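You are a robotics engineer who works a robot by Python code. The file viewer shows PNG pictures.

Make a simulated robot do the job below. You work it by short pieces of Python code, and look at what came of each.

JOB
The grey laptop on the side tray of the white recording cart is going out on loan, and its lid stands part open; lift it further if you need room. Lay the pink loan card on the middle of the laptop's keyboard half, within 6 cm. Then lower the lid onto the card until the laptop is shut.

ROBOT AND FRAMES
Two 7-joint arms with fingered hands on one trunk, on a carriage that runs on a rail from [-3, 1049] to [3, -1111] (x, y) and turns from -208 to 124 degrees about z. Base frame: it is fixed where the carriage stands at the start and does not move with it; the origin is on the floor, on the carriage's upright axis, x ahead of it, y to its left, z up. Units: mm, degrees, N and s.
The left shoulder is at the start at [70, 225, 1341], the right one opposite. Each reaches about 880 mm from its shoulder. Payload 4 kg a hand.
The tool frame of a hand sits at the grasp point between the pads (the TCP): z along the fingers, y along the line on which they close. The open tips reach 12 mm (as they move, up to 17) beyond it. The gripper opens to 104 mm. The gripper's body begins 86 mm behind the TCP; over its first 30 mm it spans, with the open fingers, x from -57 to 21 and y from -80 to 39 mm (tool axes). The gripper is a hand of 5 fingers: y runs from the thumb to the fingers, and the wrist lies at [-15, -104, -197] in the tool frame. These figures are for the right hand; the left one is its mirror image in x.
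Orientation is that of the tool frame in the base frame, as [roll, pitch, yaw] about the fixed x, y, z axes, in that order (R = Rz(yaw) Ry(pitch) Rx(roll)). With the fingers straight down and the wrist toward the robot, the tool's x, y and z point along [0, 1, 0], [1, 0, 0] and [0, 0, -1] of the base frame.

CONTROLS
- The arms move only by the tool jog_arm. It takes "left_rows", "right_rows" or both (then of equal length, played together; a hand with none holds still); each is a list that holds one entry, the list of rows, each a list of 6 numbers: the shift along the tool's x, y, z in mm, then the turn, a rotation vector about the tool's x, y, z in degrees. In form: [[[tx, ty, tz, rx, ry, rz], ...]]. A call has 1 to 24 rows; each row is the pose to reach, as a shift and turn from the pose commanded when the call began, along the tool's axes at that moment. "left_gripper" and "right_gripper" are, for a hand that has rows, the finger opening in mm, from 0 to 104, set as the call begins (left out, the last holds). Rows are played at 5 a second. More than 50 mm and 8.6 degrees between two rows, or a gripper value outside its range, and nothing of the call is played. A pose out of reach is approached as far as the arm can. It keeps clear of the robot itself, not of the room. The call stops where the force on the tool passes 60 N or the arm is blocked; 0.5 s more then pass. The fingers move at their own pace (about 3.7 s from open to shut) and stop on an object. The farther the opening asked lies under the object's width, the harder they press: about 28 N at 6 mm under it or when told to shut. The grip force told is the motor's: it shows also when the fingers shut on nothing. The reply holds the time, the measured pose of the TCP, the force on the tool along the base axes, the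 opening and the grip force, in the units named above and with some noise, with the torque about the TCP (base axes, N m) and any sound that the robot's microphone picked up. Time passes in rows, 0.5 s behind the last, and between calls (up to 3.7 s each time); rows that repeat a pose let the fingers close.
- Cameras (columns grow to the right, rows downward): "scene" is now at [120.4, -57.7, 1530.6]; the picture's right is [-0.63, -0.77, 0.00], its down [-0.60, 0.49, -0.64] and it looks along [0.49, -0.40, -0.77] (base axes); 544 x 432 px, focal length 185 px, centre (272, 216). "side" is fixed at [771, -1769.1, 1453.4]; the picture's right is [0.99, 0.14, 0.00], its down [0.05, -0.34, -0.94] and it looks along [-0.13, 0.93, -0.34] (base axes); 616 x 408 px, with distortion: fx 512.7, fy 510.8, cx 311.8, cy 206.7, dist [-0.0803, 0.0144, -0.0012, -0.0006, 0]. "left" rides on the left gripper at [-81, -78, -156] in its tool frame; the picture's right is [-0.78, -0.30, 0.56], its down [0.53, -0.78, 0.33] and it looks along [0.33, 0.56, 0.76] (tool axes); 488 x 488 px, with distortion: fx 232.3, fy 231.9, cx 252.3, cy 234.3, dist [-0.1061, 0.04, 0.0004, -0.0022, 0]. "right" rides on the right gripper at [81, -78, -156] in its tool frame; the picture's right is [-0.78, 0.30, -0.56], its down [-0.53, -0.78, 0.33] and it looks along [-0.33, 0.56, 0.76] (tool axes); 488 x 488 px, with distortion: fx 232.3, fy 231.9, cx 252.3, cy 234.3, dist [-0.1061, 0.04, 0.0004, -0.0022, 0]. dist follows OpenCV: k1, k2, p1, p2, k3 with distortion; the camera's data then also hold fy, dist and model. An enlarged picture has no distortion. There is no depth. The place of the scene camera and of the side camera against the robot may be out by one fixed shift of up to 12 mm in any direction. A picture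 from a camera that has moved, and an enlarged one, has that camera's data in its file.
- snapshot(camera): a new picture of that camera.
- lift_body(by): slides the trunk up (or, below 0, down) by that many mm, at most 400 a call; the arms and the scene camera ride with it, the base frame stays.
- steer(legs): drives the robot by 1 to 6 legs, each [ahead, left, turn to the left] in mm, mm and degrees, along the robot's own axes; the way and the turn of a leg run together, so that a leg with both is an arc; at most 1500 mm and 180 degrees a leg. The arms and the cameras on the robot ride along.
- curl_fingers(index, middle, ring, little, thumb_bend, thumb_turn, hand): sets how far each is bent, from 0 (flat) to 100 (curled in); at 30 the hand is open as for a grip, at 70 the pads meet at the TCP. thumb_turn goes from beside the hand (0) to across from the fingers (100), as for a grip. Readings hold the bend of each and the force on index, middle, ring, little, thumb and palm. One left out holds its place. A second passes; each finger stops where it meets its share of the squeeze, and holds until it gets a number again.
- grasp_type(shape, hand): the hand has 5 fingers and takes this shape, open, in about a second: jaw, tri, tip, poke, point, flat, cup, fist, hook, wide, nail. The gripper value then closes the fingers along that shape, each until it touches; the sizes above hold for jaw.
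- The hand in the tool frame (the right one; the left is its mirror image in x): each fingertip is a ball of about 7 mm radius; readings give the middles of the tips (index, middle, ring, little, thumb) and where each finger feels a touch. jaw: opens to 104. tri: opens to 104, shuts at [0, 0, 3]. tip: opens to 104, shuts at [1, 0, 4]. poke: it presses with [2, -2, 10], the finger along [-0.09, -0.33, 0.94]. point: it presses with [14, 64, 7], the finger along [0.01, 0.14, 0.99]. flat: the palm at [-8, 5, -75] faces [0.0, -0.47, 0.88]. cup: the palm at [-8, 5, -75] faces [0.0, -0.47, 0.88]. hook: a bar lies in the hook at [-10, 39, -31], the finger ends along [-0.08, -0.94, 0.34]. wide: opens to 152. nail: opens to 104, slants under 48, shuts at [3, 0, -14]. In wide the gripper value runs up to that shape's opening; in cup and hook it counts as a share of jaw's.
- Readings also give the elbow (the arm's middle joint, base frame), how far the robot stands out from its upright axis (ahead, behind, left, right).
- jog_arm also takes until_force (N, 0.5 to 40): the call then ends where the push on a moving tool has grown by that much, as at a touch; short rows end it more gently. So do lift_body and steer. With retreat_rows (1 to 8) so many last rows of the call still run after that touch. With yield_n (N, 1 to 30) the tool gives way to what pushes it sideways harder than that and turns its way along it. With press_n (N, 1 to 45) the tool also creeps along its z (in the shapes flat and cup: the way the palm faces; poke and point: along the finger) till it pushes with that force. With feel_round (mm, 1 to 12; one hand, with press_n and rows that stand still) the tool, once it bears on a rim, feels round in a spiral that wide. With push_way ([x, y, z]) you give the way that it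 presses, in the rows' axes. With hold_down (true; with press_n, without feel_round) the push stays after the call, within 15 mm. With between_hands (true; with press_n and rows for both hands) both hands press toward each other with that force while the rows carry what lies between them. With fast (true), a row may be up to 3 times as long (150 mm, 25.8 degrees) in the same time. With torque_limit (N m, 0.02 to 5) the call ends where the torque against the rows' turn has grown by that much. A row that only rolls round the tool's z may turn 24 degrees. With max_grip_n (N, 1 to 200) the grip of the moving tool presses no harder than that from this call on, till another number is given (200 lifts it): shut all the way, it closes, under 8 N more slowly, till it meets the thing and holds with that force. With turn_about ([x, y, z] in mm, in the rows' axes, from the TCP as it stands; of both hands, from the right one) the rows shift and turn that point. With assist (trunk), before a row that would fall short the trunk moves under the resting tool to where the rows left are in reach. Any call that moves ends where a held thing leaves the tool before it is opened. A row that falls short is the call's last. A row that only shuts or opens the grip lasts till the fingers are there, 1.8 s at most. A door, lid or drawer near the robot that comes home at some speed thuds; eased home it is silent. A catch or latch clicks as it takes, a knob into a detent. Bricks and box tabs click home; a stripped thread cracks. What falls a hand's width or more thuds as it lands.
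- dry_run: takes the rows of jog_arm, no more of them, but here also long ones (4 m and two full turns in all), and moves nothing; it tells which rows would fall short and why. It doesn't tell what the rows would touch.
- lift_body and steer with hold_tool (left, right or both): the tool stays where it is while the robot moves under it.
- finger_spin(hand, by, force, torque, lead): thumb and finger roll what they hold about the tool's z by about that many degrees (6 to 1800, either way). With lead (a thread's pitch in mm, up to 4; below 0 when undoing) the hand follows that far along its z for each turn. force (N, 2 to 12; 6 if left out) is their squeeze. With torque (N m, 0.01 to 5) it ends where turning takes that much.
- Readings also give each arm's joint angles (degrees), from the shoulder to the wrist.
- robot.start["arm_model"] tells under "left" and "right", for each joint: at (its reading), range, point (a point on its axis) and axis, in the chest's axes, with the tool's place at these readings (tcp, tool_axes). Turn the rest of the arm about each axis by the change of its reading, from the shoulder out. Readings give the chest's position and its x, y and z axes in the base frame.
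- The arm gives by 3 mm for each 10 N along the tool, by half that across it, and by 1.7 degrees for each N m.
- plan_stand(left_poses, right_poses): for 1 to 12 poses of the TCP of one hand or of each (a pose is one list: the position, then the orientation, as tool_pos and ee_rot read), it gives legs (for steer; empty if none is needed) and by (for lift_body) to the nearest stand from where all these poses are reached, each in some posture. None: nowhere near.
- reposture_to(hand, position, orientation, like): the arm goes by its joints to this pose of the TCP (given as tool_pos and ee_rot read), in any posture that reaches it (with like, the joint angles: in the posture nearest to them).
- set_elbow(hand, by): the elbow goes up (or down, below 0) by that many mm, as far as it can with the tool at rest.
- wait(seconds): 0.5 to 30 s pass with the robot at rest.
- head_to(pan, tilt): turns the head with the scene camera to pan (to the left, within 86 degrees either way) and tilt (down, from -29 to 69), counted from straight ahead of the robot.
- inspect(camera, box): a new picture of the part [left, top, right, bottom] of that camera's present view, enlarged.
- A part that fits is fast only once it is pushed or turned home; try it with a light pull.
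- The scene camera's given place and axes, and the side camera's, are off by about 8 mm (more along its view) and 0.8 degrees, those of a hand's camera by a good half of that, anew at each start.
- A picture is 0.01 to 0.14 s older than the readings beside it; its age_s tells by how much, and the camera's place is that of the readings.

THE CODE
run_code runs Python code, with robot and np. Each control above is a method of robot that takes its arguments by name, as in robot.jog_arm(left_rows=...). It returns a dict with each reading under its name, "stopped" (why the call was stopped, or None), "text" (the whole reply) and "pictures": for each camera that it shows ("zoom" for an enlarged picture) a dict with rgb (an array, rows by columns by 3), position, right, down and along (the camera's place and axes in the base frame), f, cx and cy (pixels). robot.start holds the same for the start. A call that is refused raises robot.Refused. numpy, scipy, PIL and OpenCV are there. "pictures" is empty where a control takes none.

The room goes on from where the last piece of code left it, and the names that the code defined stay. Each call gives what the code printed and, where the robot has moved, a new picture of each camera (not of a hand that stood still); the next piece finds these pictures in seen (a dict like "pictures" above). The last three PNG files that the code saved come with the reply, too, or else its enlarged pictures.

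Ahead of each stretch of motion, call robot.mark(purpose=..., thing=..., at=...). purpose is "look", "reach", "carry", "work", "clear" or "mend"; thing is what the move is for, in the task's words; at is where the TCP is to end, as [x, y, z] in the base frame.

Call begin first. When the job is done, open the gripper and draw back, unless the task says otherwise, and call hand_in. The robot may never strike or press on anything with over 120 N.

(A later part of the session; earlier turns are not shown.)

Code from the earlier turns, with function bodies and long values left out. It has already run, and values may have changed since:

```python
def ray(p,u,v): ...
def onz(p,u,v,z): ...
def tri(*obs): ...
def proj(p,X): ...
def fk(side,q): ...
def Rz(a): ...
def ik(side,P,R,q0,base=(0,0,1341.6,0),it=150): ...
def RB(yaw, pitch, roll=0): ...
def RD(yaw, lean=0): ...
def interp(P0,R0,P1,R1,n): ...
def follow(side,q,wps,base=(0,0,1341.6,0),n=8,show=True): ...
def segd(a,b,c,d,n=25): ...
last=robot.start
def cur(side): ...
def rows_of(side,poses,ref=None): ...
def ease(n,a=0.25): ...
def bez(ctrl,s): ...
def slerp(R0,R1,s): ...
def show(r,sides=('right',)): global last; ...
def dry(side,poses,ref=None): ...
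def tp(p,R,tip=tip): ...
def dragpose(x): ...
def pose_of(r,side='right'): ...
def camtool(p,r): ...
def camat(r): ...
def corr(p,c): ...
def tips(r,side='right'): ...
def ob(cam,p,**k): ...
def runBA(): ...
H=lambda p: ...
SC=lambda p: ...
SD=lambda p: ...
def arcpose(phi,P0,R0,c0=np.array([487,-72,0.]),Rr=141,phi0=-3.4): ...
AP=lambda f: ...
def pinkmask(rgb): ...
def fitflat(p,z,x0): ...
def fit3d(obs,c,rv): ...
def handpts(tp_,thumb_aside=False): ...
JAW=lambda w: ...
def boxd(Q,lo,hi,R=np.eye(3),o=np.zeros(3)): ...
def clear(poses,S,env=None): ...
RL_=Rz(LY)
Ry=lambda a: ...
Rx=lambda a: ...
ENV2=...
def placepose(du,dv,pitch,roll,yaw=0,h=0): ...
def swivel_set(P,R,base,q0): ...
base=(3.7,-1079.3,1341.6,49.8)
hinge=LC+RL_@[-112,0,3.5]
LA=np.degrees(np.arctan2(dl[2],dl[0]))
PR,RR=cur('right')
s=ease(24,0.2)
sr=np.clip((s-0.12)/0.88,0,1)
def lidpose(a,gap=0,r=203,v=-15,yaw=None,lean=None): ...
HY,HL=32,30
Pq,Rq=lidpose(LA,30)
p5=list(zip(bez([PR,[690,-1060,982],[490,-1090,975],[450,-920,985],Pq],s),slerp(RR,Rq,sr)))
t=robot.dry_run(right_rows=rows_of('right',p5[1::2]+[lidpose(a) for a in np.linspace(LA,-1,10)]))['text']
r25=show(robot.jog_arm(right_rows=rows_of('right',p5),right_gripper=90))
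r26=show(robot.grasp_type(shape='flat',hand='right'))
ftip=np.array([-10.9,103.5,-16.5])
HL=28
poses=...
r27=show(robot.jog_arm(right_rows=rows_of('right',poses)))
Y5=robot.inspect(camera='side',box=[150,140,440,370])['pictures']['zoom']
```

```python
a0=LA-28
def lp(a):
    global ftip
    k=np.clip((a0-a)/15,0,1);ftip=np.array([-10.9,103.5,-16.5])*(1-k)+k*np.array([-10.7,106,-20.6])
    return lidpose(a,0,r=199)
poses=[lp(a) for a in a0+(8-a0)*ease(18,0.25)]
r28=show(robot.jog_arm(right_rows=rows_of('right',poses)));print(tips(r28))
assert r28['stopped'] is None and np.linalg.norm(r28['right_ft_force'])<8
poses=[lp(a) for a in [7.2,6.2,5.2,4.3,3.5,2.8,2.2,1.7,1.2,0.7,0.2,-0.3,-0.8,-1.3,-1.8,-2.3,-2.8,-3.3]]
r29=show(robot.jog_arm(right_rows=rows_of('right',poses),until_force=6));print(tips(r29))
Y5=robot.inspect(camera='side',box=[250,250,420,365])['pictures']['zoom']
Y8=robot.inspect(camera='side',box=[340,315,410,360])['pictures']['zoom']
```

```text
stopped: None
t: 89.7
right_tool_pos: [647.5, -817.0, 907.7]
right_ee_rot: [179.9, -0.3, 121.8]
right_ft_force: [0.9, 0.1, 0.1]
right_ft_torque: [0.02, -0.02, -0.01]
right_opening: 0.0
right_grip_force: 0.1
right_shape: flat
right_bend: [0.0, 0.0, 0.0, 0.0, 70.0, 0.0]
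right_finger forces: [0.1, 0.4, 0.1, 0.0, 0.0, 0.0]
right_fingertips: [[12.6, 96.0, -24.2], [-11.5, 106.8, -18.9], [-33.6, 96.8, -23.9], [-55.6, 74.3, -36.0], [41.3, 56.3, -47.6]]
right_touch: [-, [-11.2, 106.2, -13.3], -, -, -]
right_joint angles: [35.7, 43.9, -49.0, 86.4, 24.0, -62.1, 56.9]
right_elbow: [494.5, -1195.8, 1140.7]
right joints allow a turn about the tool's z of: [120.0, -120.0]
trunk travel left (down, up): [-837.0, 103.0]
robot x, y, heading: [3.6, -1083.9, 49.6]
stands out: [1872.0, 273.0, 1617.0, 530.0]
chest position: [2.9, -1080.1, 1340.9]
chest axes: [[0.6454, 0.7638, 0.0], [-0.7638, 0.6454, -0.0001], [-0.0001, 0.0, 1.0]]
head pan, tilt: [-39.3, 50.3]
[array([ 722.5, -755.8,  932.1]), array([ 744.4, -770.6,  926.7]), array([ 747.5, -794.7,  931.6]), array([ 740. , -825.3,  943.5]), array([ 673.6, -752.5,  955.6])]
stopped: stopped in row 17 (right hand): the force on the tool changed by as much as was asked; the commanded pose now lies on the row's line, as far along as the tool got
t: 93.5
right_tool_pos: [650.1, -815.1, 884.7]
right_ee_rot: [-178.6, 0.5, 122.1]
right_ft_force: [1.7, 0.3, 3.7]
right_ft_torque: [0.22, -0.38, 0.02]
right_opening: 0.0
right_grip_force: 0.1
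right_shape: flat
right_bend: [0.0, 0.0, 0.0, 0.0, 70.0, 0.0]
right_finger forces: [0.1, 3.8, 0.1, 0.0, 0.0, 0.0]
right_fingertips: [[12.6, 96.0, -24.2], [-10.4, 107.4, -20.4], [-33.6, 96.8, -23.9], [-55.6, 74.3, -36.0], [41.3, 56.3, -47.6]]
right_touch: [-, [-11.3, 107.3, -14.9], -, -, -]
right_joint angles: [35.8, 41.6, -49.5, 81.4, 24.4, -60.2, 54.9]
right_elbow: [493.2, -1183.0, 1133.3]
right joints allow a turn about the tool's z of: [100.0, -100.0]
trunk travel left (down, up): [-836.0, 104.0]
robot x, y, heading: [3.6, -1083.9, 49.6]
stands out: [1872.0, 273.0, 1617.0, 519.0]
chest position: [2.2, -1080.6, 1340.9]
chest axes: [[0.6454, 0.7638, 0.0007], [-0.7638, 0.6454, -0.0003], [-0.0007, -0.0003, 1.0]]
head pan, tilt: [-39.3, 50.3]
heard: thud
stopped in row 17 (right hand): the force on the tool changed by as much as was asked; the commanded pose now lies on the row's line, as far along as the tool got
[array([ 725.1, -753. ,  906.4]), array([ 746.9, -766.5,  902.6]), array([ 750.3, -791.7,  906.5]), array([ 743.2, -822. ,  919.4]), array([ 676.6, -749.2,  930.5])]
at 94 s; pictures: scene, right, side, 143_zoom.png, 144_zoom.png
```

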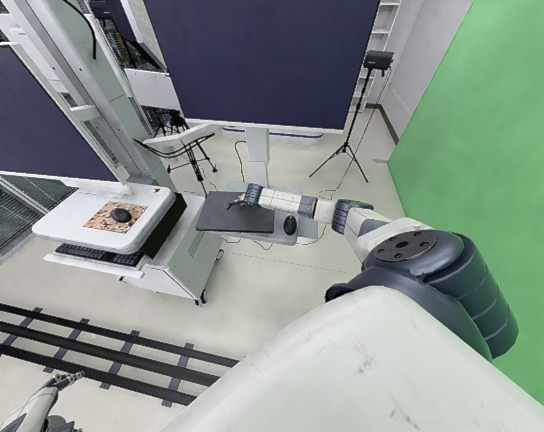

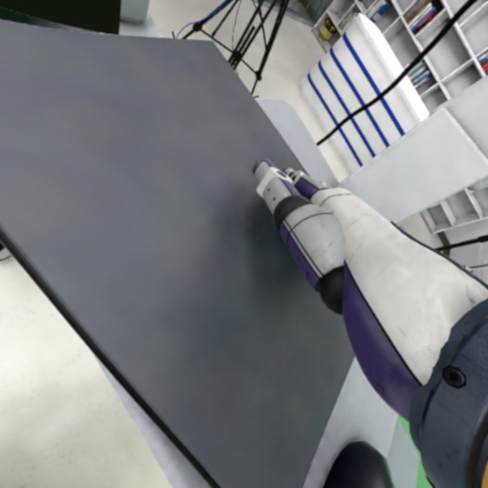

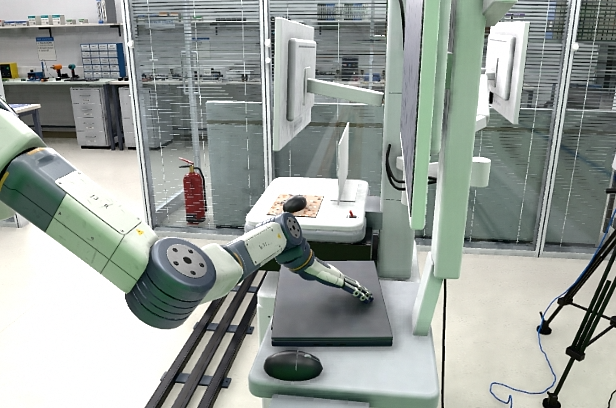

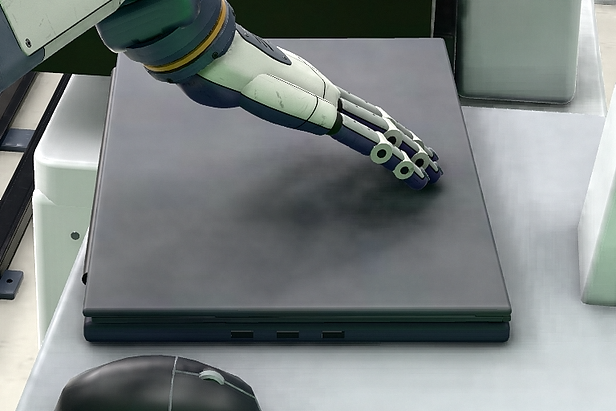

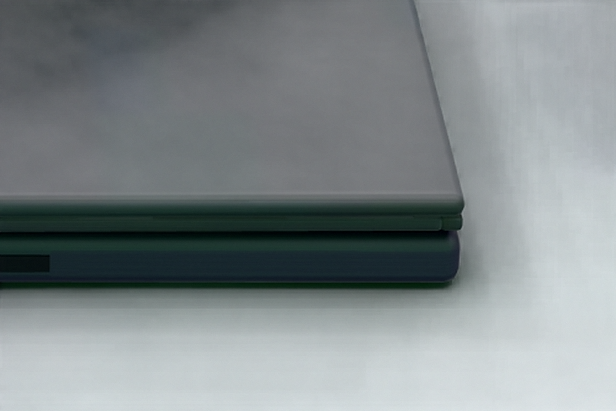

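```python
PR,RR=cur('right');s=ease(12,0.3)
Pe=np.array([470,-860,985.])
poses=list(zip(bez([PR,PR+[-10,0,80],Pe],s),slerp(RR,RD(36,12),s)))
t=robot.dry_run(right_rows=rows_of('right',poses))['text'];assert t.startswith('every'),t
robot.mark(purpose='clear',thing='laptop lid',at=[float(a) for a in Pe])
r30=show(robot.jog_arm(right_rows=rows_of('right',poses)))
Y5=robot.inspect(camera='side',box=[255,245,445,365])['pictures']['zoom']
Y6=robot.inspect(camera='scene',box=[165,150,335,275])['pictures']['zoom']
Y9=robot.inspect(camera='side',box=[240,150,390,250])['pictures']['zoom']
```

```text
stopped: None
t: 96.2
right_tool_pos: [471.6, -859.4, 987.8]
right_ee_rot: [169.5, -0.4, 125.6]
right_ft_force: [0.1, -0.1, 0.2]
right_ft_torque: [-0.03, 0.01, 0.02]
right_opening: 0.0
right_grip_force: 0.0
right_shape: flat
right_bend: [0.0, 0.0, 0.0, 0.0, 70.0, 0.0]
right_finger forces: [0.0, 0.0, 0.0, 0.1, 0.0, 0.1]
right_fingertips: [[12.6, 96.0, -24.2], [-11.4, 106.7, -18.9], [-33.6, 96.8, -23.9], [-55.6, 74.3, -36.0], [41.3, 56.3, -47.6]]
right_joint angles: [22.8, 49.2, -51.7, 129.2, 2.2, -85.5, 75.1]
right_elbow: [473.0, -1253.9, 1129.6]
right joints allow a turn about the tool's z of: [40.0, -270.0]
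trunk travel left (down, up): [-836.0, 104.0]
robot x, y, heading: [3.6, -1083.9, 49.6]
stands out: [1872.0, 273.0, 1617.0, 548.0]
chest position: [2.4, -1080.9, 1340.9]
chest axes: [[0.6454, 0.7638, 0.0001], [-0.7638, 0.6454, -0.0001], [-0.0001, 0.0, 1.0]]
head pan, tilt: [-39.3, 50.3]
at 96 s; pictures: scene, right, side, 148_zoom.png, 149_zoom.png, 150_zoom.png
```

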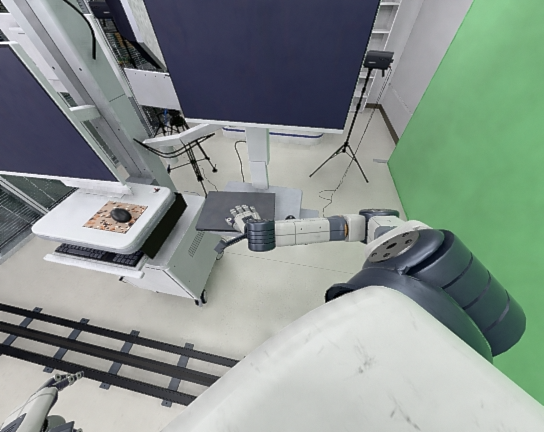

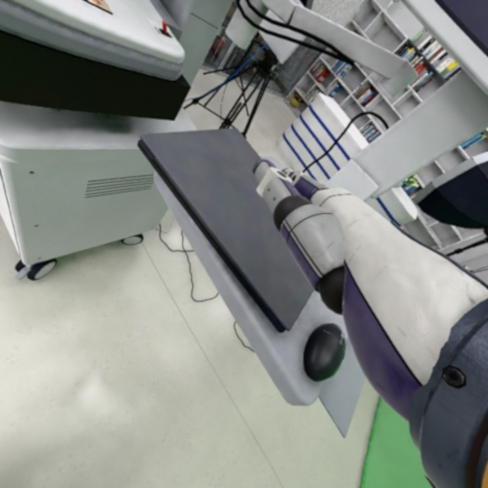

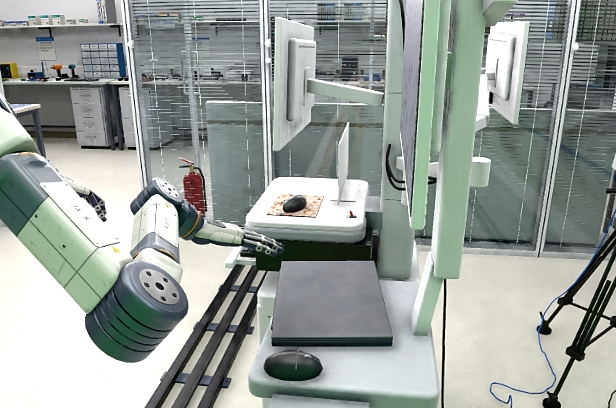

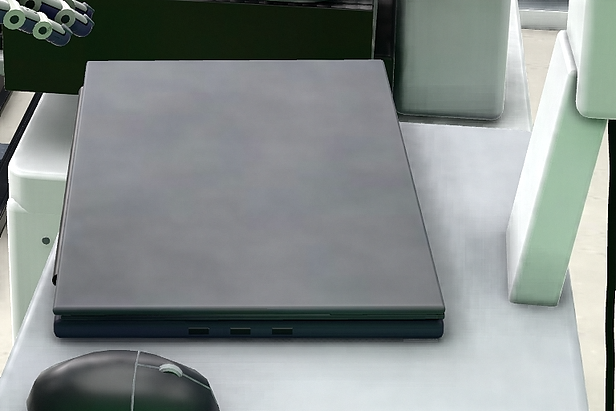

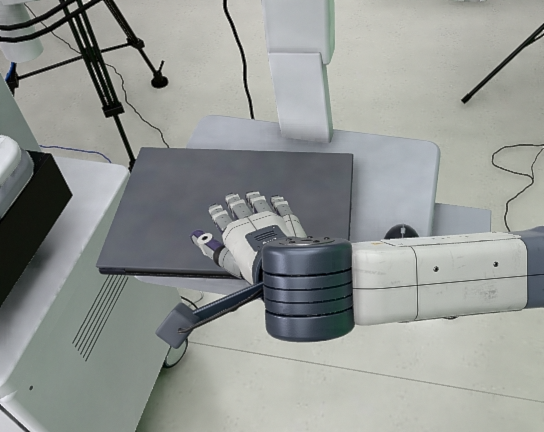

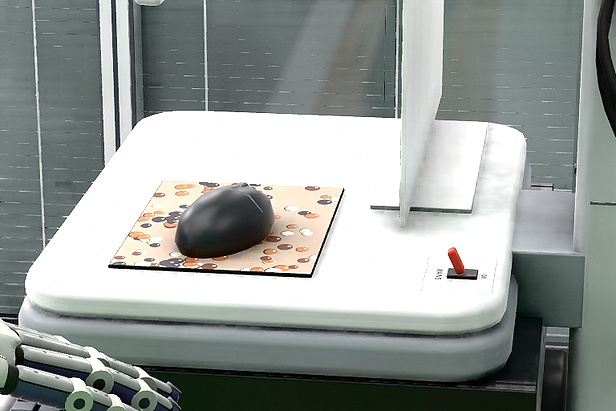

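```python
PR,RR=cur('right');s=ease(8,0.35)
Pe=np.array([415,-855,990.])
poses=list(zip(bez([PR,Pe],s),[RR]*8))
t=robot.dry_run(right_rows=rows_of('right',poses))['text'];assert t.startswith('every'),t
robot.mark(purpose='clear',thing='laptop lid',at=[float(a) for a in Pe])
r31=show(robot.jog_arm(right_rows=rows_of('right',poses),right_gripper=104))
Y5=robot.inspect(camera='side',box=[255,245,445,365])['pictures']['zoom']
```

```text
stopped: None
t: 98.1
right_tool_pos: [414.0, -854.0, 989.4]
right_ee_rot: [169.6, -0.4, 125.6]
right_ft_force: [-0.3, 0.2, -0.1]
right_ft_torque: [-0.02, -0.02, 0.04]
right_opening: 0.0
right_grip_force: 0.0
right_shape: flat
right_bend: [0.0, 0.0, 0.0, 0.0, 70.0, 0.0]
right_finger forces: [0.0, 0.1, 0.0, 0.0, 0.0, 0.1]
right_fingertips: [[12.6, 96.0, -24.2], [-11.4, 106.7, -18.9], [-33.6, 96.8, -23.9], [-55.6, 74.3, -36.0], [41.3, 56.3, -47.6]]
right_joint angles: [22.6, 42.1, -57.0, 133.2, -4.5, -95.1, 76.2]
right_elbow: [452.7, -1227.6, 1099.8]
right joints allow a turn about the tool's z of: [60.0, -300.0]
trunk travel left (down, up): [-836.0, 104.0]
robot x, y, heading: [3.6, -1083.9, 49.6]
stands out: [1872.0, 273.0, 1617.0, 517.0]
chest position: [2.5, -1080.8, 1340.9]
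chest axes: [[0.6454, 0.7638, 0.0], [-0.7638, 0.6454, -0.0001], [0.0, 0.0001, 1.0]]
head pan, tilt: [-39.3, 50.3]
at 98 s; pictures: scene, right, side, 154_zoom.png
```

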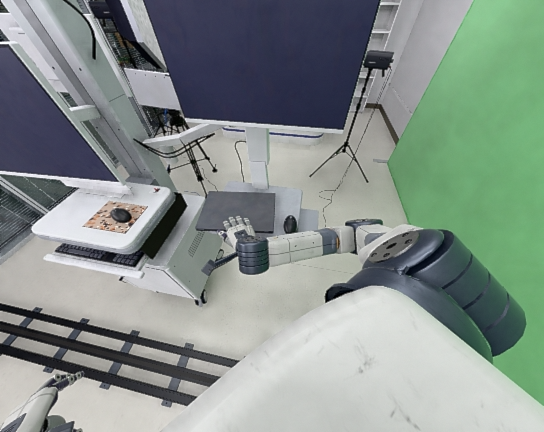

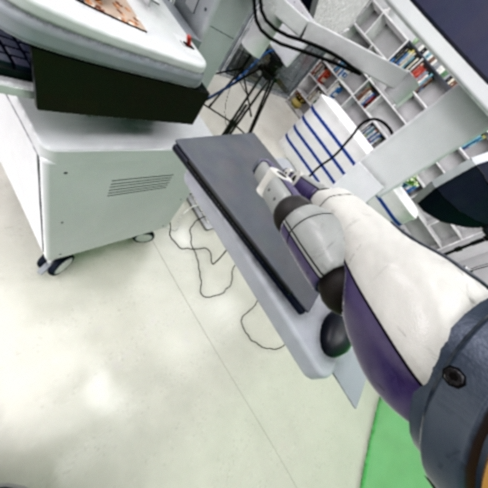

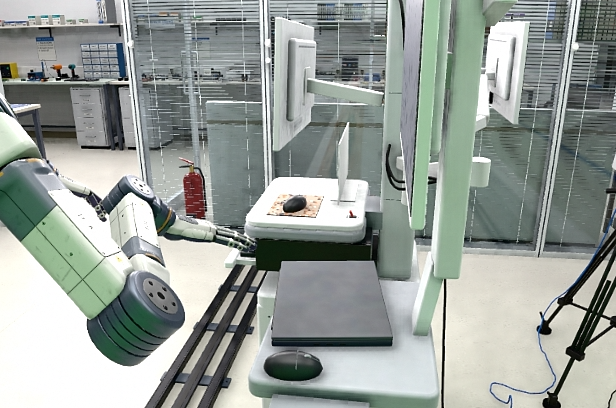

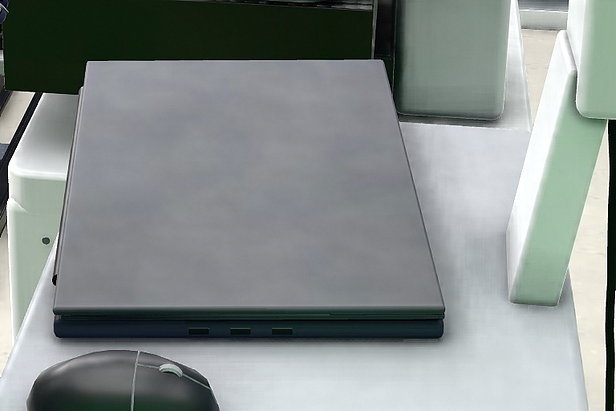

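Request:
hand_in()

```text
Handed in.
```

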